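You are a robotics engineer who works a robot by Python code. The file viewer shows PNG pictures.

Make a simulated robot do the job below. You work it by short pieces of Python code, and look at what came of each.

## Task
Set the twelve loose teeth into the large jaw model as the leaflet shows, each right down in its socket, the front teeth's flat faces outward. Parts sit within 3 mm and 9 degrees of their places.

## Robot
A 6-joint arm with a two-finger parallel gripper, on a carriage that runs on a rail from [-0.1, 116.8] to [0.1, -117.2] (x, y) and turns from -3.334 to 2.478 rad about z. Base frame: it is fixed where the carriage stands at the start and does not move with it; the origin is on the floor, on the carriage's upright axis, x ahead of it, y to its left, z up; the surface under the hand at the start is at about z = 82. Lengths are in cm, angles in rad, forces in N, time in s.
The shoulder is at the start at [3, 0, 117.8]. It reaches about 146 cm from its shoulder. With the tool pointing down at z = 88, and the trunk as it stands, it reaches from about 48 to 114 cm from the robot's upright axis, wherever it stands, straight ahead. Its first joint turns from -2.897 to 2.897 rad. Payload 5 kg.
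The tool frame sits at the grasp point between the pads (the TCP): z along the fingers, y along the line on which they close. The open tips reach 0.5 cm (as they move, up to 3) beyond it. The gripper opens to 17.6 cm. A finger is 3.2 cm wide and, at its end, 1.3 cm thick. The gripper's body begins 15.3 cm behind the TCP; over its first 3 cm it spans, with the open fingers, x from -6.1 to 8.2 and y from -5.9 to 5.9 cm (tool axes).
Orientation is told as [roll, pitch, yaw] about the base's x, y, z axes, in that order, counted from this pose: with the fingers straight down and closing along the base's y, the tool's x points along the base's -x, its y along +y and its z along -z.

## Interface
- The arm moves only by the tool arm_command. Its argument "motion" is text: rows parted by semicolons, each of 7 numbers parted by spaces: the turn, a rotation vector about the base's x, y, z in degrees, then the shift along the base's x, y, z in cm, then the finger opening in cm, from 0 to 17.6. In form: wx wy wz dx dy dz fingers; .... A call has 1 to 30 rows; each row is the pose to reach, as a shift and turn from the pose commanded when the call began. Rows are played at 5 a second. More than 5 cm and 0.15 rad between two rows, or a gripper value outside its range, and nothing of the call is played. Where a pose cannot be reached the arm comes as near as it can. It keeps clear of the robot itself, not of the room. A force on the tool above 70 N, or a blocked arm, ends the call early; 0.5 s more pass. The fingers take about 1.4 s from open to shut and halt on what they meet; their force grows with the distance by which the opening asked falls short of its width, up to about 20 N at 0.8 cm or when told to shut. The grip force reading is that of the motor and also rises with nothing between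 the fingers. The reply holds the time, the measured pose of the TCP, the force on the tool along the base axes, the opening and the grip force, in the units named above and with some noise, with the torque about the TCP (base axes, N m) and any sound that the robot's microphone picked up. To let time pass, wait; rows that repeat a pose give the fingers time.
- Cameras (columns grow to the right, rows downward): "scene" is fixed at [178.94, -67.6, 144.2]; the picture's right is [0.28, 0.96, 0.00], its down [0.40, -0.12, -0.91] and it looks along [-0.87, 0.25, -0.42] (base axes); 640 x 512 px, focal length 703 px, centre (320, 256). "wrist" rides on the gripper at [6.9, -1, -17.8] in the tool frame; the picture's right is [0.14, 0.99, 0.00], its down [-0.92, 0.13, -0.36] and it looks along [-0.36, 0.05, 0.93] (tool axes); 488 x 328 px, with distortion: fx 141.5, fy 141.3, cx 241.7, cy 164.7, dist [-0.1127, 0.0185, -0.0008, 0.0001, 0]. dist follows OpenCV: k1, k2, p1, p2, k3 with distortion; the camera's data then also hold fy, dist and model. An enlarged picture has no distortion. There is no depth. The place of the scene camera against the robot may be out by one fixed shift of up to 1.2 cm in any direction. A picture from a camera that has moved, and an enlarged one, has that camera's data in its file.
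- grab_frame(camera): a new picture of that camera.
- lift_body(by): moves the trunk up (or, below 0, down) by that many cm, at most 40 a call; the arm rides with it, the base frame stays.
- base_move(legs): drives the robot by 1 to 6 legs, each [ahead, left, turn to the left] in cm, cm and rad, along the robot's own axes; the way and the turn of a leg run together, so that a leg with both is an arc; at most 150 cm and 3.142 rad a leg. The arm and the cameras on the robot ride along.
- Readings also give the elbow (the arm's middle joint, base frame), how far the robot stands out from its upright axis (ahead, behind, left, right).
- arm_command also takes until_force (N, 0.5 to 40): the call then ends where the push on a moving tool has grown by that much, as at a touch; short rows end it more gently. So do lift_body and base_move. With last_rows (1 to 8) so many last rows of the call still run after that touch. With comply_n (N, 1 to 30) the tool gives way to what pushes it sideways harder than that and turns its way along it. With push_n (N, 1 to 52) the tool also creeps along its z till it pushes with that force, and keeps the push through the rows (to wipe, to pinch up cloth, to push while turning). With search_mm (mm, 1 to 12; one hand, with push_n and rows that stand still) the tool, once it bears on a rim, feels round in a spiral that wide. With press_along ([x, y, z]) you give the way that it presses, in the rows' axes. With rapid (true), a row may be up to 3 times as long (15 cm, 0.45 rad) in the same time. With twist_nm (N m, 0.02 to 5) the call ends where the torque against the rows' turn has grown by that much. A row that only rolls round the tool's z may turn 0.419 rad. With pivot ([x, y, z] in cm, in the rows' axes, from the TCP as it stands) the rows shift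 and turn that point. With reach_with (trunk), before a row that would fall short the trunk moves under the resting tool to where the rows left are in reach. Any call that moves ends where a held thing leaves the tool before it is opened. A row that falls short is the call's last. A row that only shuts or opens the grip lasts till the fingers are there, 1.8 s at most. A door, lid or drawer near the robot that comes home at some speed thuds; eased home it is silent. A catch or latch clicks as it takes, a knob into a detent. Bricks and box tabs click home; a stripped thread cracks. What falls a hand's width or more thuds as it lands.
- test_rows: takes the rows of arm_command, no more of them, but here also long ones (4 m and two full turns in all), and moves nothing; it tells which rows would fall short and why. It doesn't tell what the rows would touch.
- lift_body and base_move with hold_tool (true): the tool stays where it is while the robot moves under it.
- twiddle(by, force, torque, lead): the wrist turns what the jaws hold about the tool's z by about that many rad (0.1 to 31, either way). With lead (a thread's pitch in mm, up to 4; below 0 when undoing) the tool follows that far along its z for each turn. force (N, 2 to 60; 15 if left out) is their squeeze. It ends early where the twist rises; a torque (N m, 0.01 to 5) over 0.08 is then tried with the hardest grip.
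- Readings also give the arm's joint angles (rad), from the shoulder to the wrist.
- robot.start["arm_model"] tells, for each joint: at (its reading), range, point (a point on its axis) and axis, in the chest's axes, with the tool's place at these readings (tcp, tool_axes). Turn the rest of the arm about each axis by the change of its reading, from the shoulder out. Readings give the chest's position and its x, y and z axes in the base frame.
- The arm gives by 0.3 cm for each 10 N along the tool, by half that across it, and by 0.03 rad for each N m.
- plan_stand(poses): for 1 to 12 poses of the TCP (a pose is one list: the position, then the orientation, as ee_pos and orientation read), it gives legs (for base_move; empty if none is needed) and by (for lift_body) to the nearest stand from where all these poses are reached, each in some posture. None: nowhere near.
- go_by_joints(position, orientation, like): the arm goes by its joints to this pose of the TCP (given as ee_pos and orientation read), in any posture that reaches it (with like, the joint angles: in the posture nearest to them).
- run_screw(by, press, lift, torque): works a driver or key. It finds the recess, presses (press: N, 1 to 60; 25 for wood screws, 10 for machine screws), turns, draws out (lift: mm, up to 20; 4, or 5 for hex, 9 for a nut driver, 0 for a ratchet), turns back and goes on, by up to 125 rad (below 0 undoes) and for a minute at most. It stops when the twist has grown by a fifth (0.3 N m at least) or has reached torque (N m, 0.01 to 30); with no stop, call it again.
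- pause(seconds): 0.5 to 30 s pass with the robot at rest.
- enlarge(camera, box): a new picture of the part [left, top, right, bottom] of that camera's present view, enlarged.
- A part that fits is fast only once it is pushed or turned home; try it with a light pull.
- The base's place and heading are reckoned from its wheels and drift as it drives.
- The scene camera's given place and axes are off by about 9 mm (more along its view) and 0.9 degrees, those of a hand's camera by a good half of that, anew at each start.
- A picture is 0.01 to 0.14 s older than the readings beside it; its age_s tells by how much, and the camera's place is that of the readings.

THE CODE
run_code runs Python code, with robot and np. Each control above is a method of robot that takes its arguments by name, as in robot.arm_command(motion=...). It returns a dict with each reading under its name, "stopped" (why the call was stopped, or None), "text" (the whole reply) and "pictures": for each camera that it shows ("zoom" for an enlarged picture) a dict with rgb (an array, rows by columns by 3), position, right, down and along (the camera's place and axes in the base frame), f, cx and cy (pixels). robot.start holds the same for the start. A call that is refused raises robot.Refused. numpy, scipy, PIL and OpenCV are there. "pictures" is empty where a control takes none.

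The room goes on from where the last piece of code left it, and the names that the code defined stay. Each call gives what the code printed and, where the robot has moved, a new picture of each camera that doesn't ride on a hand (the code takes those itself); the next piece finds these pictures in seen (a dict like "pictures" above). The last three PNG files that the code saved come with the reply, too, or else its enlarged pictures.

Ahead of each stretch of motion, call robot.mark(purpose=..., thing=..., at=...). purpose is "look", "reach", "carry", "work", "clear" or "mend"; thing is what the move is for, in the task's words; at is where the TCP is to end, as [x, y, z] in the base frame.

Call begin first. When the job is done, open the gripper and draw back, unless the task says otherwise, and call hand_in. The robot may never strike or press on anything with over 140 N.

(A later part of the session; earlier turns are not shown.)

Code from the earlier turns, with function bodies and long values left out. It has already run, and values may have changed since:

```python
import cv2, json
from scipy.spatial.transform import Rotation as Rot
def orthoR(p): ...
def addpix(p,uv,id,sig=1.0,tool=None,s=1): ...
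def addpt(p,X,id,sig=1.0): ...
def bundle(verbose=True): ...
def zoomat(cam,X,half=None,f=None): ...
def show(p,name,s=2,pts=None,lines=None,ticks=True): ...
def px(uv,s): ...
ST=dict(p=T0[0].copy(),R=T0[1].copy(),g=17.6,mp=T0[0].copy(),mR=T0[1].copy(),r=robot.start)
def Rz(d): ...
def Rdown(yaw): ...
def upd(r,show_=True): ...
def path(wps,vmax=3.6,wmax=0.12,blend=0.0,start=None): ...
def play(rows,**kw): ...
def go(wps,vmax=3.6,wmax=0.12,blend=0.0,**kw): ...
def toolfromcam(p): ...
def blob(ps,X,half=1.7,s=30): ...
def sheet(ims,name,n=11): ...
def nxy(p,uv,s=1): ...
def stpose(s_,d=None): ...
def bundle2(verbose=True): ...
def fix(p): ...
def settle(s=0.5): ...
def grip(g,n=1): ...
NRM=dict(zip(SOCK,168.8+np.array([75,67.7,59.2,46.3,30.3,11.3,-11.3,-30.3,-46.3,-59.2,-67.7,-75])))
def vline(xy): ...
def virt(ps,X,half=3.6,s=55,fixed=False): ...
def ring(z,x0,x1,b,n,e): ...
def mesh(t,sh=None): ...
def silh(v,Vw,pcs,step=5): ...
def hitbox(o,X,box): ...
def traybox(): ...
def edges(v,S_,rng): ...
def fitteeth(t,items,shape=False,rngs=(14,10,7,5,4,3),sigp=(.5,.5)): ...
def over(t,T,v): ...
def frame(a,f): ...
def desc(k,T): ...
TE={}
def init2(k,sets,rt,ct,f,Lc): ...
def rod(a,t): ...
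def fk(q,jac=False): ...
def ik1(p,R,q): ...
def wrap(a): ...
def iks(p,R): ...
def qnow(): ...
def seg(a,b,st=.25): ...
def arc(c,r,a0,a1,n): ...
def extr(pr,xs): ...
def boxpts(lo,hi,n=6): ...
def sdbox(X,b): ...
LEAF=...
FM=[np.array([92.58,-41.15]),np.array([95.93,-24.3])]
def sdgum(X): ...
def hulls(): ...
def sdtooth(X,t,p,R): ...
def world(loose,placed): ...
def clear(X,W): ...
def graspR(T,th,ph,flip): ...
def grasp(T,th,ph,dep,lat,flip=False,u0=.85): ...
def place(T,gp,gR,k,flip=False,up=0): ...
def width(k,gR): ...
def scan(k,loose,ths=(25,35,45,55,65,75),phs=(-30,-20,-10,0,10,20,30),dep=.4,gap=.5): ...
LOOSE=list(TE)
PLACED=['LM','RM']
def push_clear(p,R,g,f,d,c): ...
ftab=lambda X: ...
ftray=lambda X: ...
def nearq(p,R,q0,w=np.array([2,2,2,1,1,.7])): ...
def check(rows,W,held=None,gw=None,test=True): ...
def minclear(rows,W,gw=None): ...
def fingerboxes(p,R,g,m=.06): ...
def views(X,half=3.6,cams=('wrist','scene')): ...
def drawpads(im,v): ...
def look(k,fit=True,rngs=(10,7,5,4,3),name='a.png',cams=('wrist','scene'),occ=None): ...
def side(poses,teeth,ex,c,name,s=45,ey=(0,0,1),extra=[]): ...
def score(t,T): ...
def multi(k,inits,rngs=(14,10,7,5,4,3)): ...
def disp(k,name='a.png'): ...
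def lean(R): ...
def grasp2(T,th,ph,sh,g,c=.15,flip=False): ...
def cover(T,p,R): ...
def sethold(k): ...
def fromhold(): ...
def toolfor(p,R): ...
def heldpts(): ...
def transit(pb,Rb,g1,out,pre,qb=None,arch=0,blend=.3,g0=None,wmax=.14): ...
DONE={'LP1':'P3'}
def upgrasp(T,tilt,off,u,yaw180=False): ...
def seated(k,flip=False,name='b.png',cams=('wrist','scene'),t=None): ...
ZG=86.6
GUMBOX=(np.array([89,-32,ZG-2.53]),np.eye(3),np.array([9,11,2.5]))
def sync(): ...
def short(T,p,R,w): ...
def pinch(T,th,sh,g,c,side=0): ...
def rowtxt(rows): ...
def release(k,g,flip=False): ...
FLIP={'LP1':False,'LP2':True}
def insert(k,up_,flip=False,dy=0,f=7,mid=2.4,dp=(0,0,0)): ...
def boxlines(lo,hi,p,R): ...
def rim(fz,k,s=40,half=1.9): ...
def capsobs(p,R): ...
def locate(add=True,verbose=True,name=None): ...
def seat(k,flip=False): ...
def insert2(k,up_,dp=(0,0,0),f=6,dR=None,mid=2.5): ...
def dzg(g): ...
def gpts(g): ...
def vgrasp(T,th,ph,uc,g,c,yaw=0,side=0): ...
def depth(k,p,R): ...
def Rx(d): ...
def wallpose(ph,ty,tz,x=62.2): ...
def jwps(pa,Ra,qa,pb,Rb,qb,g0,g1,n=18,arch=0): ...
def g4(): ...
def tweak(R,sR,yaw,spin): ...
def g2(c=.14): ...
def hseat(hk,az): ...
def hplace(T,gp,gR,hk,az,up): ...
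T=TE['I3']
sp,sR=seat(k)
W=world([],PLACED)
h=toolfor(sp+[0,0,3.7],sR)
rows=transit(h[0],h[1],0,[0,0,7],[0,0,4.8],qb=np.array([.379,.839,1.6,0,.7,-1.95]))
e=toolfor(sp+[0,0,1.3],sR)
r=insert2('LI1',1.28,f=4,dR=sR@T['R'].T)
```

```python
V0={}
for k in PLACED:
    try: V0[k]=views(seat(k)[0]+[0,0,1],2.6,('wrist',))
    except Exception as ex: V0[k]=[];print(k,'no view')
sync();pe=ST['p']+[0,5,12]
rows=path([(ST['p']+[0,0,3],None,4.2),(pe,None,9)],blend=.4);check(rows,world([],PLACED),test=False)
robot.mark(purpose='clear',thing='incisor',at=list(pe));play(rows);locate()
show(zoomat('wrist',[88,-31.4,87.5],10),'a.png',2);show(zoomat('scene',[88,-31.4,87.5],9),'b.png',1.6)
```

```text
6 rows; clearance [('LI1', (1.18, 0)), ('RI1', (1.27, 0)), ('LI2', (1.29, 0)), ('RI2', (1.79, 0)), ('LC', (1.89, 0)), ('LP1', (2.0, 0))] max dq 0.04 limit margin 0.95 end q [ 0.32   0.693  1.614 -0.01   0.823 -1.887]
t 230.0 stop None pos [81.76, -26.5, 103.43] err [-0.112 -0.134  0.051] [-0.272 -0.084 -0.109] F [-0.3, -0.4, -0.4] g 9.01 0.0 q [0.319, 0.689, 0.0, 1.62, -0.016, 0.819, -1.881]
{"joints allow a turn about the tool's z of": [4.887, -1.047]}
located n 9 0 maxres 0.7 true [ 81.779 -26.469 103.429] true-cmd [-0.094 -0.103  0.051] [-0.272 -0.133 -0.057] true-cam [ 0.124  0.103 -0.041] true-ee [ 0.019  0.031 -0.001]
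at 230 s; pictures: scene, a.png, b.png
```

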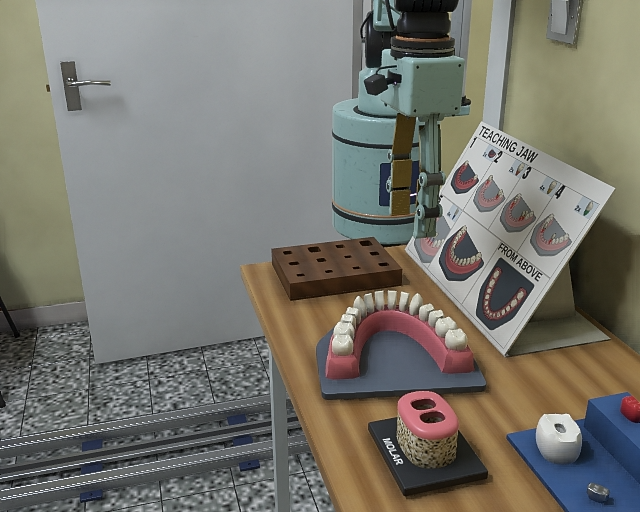

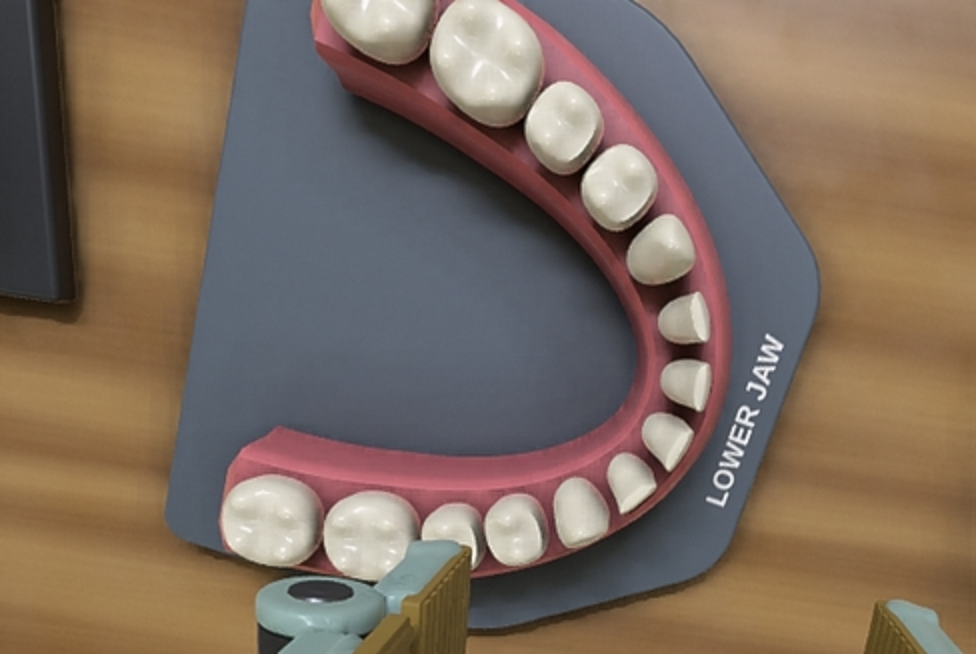

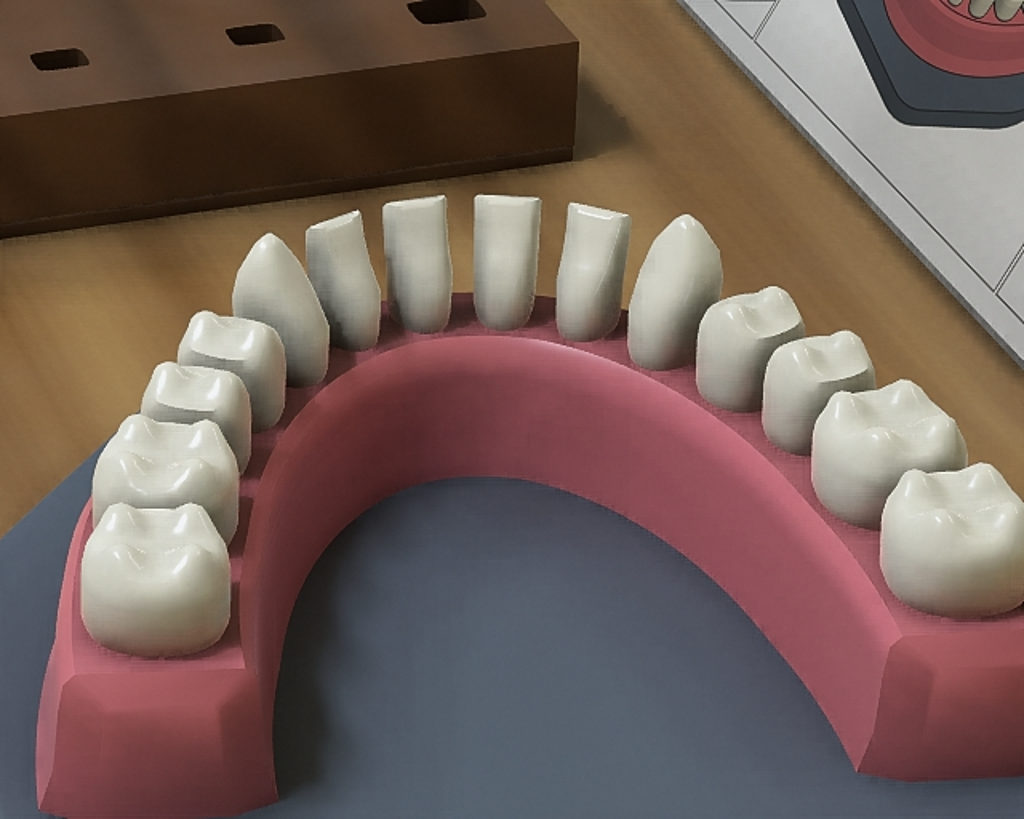

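```python
ims=[];order=['LM','LP2','LP1','LC','LI2','LI1','RI1','RI2','RC','RP1','RP2','RM'];FIN={}
for k in order:
    n=DONE[k];T=TE[n];sp,sR=seat(k,FLIP.get(k,False));T['p'],T['R']=sp.copy(),sR.copy()
    T['views']=views(sp+[0,0,1],2.6)+V0[k];T['occ']=[GUMBOX]
    for j in PLACED:
        if j!=k: p,R=seat(j);h=dict(M=[1.4,1.55,1.1],P=[1.1,1,1.15],C=[.9,.85,1.4],I=[.75,.7,1.3])[j[1]];T['occ'].append((p+[0,0,h[2]],R,np.array(h)))
    for p,a in zip(FM,(251,87)): T['occ'].append((np.r_[p,ZG+1.1],Rz(a),np.array([1.4,1.55,1.1])))
    nom=[over(n[0],T,v) for v in T['views'][:1]];ims+=nom
    r=fitteeth(n[0],[T],rngs=(8,6,4,3,3));FIN[k]=(T['p']-sp,np.degrees(Rot.from_matrix(T['R']@sR.T).as_rotvec()))
    print(k,'offset',FIN[k][0].round(2),'turn',FIN[k][1].round(1),'sd yaw %.1f'%np.degrees(T['sd'][5]),r[1])
sheet(ims,'a.png',4)
show(zoomat('scene',LEAF[0],13),'b.png',1.8)
```

```text
Traceback (most recent call last):
  File "code136", line 3, in <module>
    n=DONE[k];T=TE[n];sp,sR=seat(k,FLIP.get(k,False));T['p'],T['R']=sp.copy(),sR.copy()
      ~~~~^^^
KeyError: 'LM'
at 230 s; pictures: none, as the robot has not moved
```

```python
ims=[];FIN={};FT={}
for k in order:
    t=k[1];sp,sR=seat(k,FLIP.get(k,False));T=dict(p=sp.copy(),R=sR.copy());FT[k]=T
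    T['views']=views(sp+[0,0,1],2.6)+V0[k];T['occ']=[GUMBOX]
    for j in PLACED:
        if j!=k: p,R=seat(j);h=dict(M=[1.4,1.55,1.1],P=[1.1,1,1.15],C=[.9,.85,1.4],I=[.75,.7,1.3])[j[1]];T['occ'].append((p+[0,0,h[2]],R,np.array(h)))
    for p,a in zip(FM,(251,87)): T['occ'].append((np.r_[p,ZG+1.1],Rz(a),np.array([1.4,1.55,1.1])))
    ims+=[over(t,T,v) for v in T['views'][:1]]
    try:
        r=fitteeth(t,[T],rngs=(8,6,4,3,3));FIN[k]=(T['p']-sp,np.degrees(Rot.from_matrix(T['R']@sR.T).as_rotvec()))
        print(k,'offset',FIN[k][0].round(2),'turn',FIN[k][1].round(1),'sd yaw %.1f'%np.degrees(T['sd'][5]),r[1])
    except Exception as ex: print(k,'fit failed',ex)
sheet(ims,'a.png',4)
show(zoomat('scene',LEAF[0],13),'b.png',1.8)
```

```text
Traceback (most recent call last):
  File "code137", line 8, in <module>
    ims+=[over(t,T,v) for v in T['views'][:1]]
          ~~~~^^^^^^^
  File "code27", line 85, in over
    V,pcs=mesh(t);S_=silh(v,V@T['R'].T+T['p'],pcs,4);im=v['rgb'].copy()
          ~~~~^^^
  File "code27", line 14, in mesh
    sh=sh or SH[t];a,b,n,e,L=sh['root'];sc=np.r_[1,sh['rs']]
             ~~^^^
KeyError: 'M'
at 230 s; pictures: 1793_zoom.png, 1795_zoom.png
```

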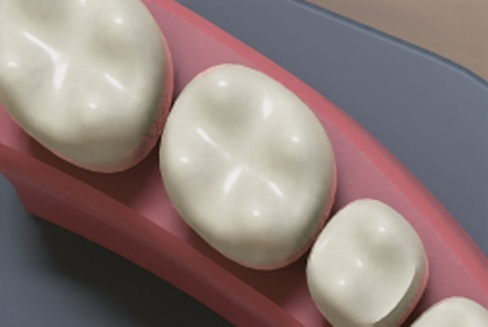

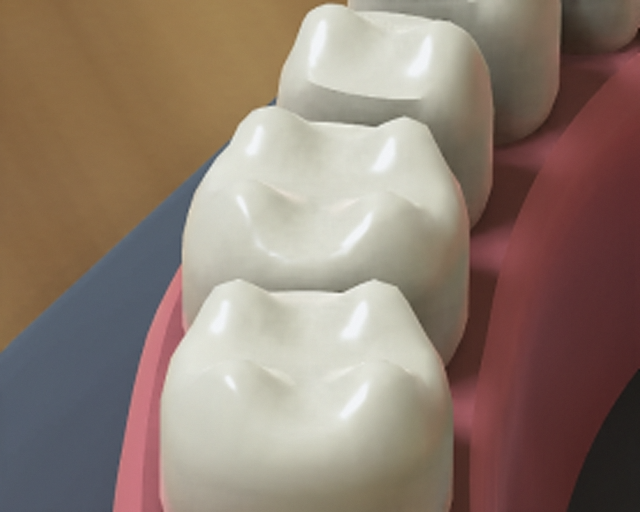

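```python
ims=[];FIN={};FT={}
for k in order[1:-1]:
    t=k[1];sp,sR=seat(k,FLIP.get(k,False));T=dict(p=sp.copy(),R=sR.copy());FT[k]=T
    T['views']=views(sp+[0,0,1],2.6)+V0[k];T['occ']=[GUMBOX]
    for j in PLACED:
        if j!=k: p,R=seat(j);h=dict(M=[1.4,1.55,1.1],P=[1.1,1,1.15],C=[.9,.85,1.4],I=[.75,.7,1.3])[j[1]];T['occ'].append((p+[0,0,h[2]],R,np.array(h)))
    for p,a in zip(FM,(251,87)): T['occ'].append((np.r_[p,ZG+1.1],Rz(a),np.array([1.4,1.55,1.1])))
    ims+=[over(t,T,v) for v in T['views'][:1]]
    try:
        r=fitteeth(t,[T],rngs=(8,6,4,3,3));FIN[k]=(T['p']-sp,np.degrees(Rot.from_matrix(T['R']@sR.T).as_rotvec()))
        print(k,'offset',FIN[k][0].round(2),'turn',FIN[k][1].round(1),'sd yaw %.1f'%np.degrees(T['sd'][5]),r[1])
    except Exception as ex: print(k,'fit failed',ex)
sheet(ims,'a.png',5)
show(zoomat('scene',LEAF[0],13),'b.png',1.8)
mi=[]
for k in('LM','RM'):
    sp,sR=seat(k);L=[np.array([sp+sR@[a*.72,b*.78,2.25] for a,b in((1,1),(1,-1),(-1,-1),(-1,1),(1,1))])]
    for c in('wrist','scene'): mi.append(cv2.resize(np.array(show(zoomat(c,sp+[0,0,1.2],2.6),None,1,lines=L)),None,fx=1.25 if c=='wrist' else .8,fy=1.25 if c=='wrist' else .8)[:400,50 if c=='wrist' else 0:][:,:500])
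sheet(mi,'c.png',2);print(NRM)
```

```text
LP2 offset [ 0.08  0.09 -0.01] turn [-0.3 -1.  -0.9] sd yaw 0.3 199
LP1 offset [ 0.02  0.07 -0.01] turn [-0.2 -0.9  1. ] sd yaw 0.4 217
LC offset [0.04 0.06 0.05] turn [2.  0.1 1.3] sd yaw 0.5 203
LI2 offset [-0.01  0.05  0.02] turn [ 1.  -0.6 -2.5] sd yaw 0.4 106
LI1 offset [-0.03  0.06  0.04] turn [ 0.6  0.8 -0.3] sd yaw 0.4 121
RI1 offset [0.   0.05 0.04] turn [-0.1  1.9  4.2] sd yaw 0.4 152
RI2 offset [0.05 0.02 0.03] turn [ 0.1 -0.6 -2.1] sd yaw 0.4 121
RC offset [-0.01  0.05  0.01] turn [-0.4 -0.7 -1.3] sd yaw 0.5 126
RP1 offset [0.01 0.07 0.  ] turn [ 0.7  0.6 -2. ] sd yaw 0.3 123
RP2 offset [-0.03  0.09 -0.01] turn [ 1.4  0.7 -2.7] sd yaw 0.4 83
{'LM': np.float64(243.8), 'LP2': np.float64(236.5), 'LP1': np.float64(228.0), 'LC': np.float64(215.10000000000002), 'LI2': np.float64(199.10000000000002), 'LI1': np.float64(180.10000000000002), 'RI1': np.float64(157.5), 'RI2': np.float64(138.5), 'RC': np.float64(122.50000000000001), 'RP1': np.float64(109.60000000000001), 'RP2': np.float64(101.10000000000001), 'RM': np.float64(93.80000000000001)}
at 230 s; pictures: a.png, b.png, c.png
```

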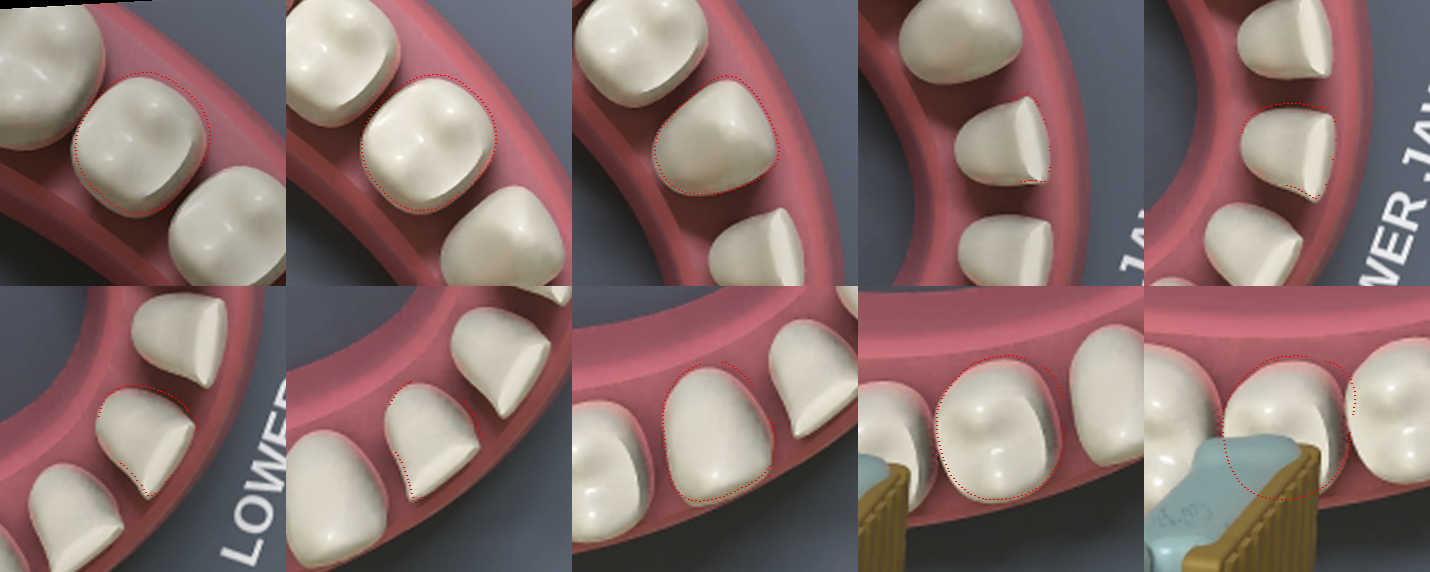

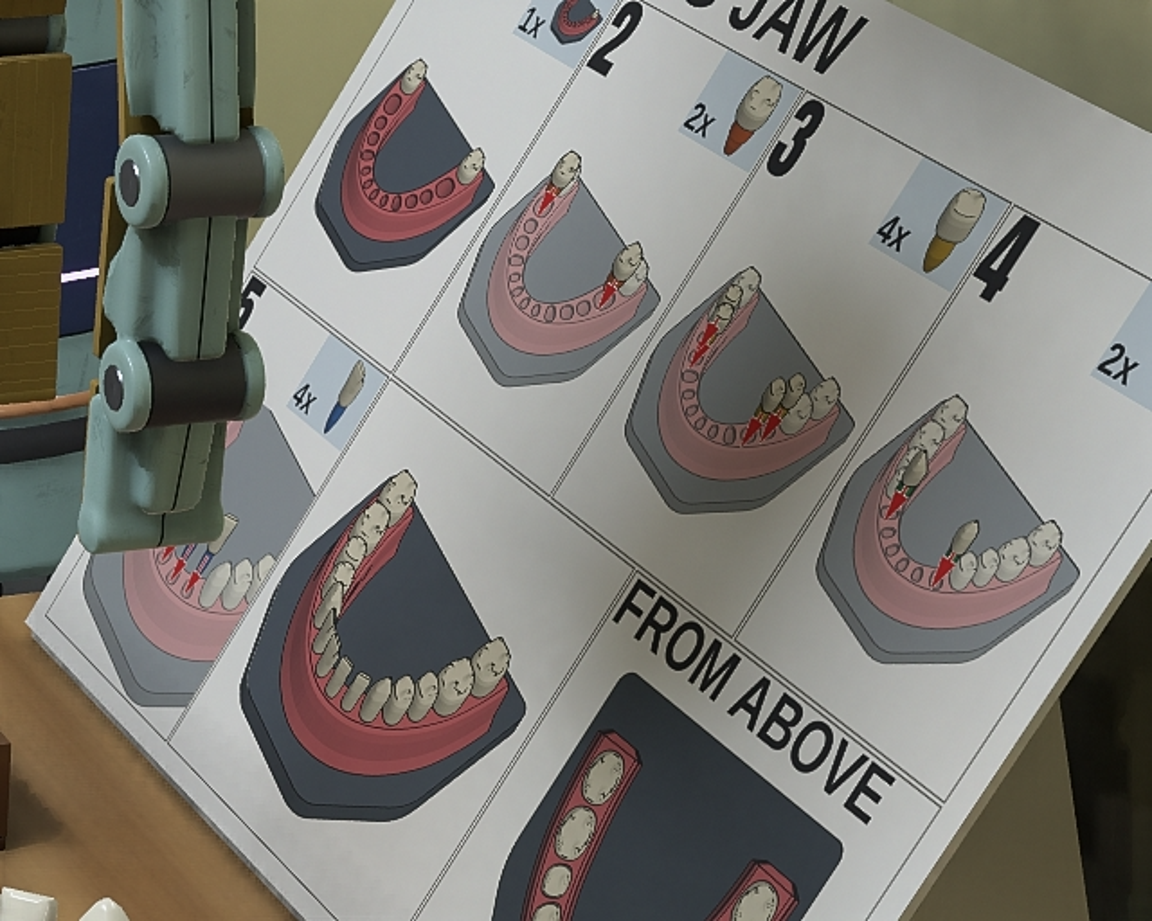

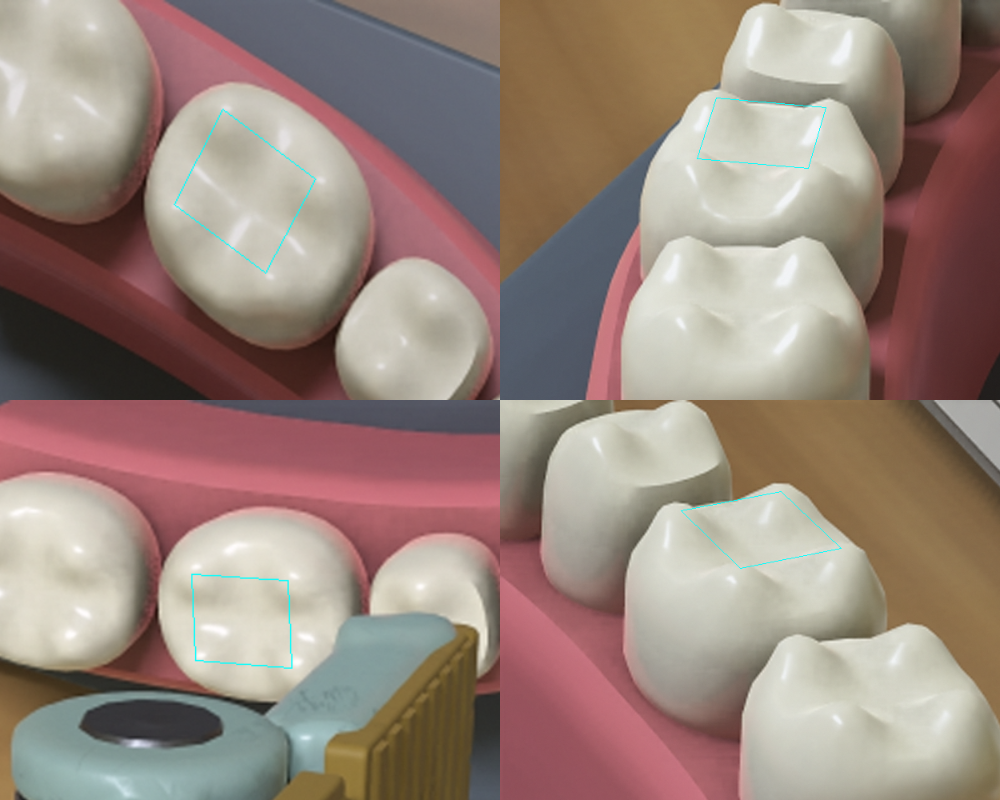

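Request:
hand_in()

```text
Handed in.
```

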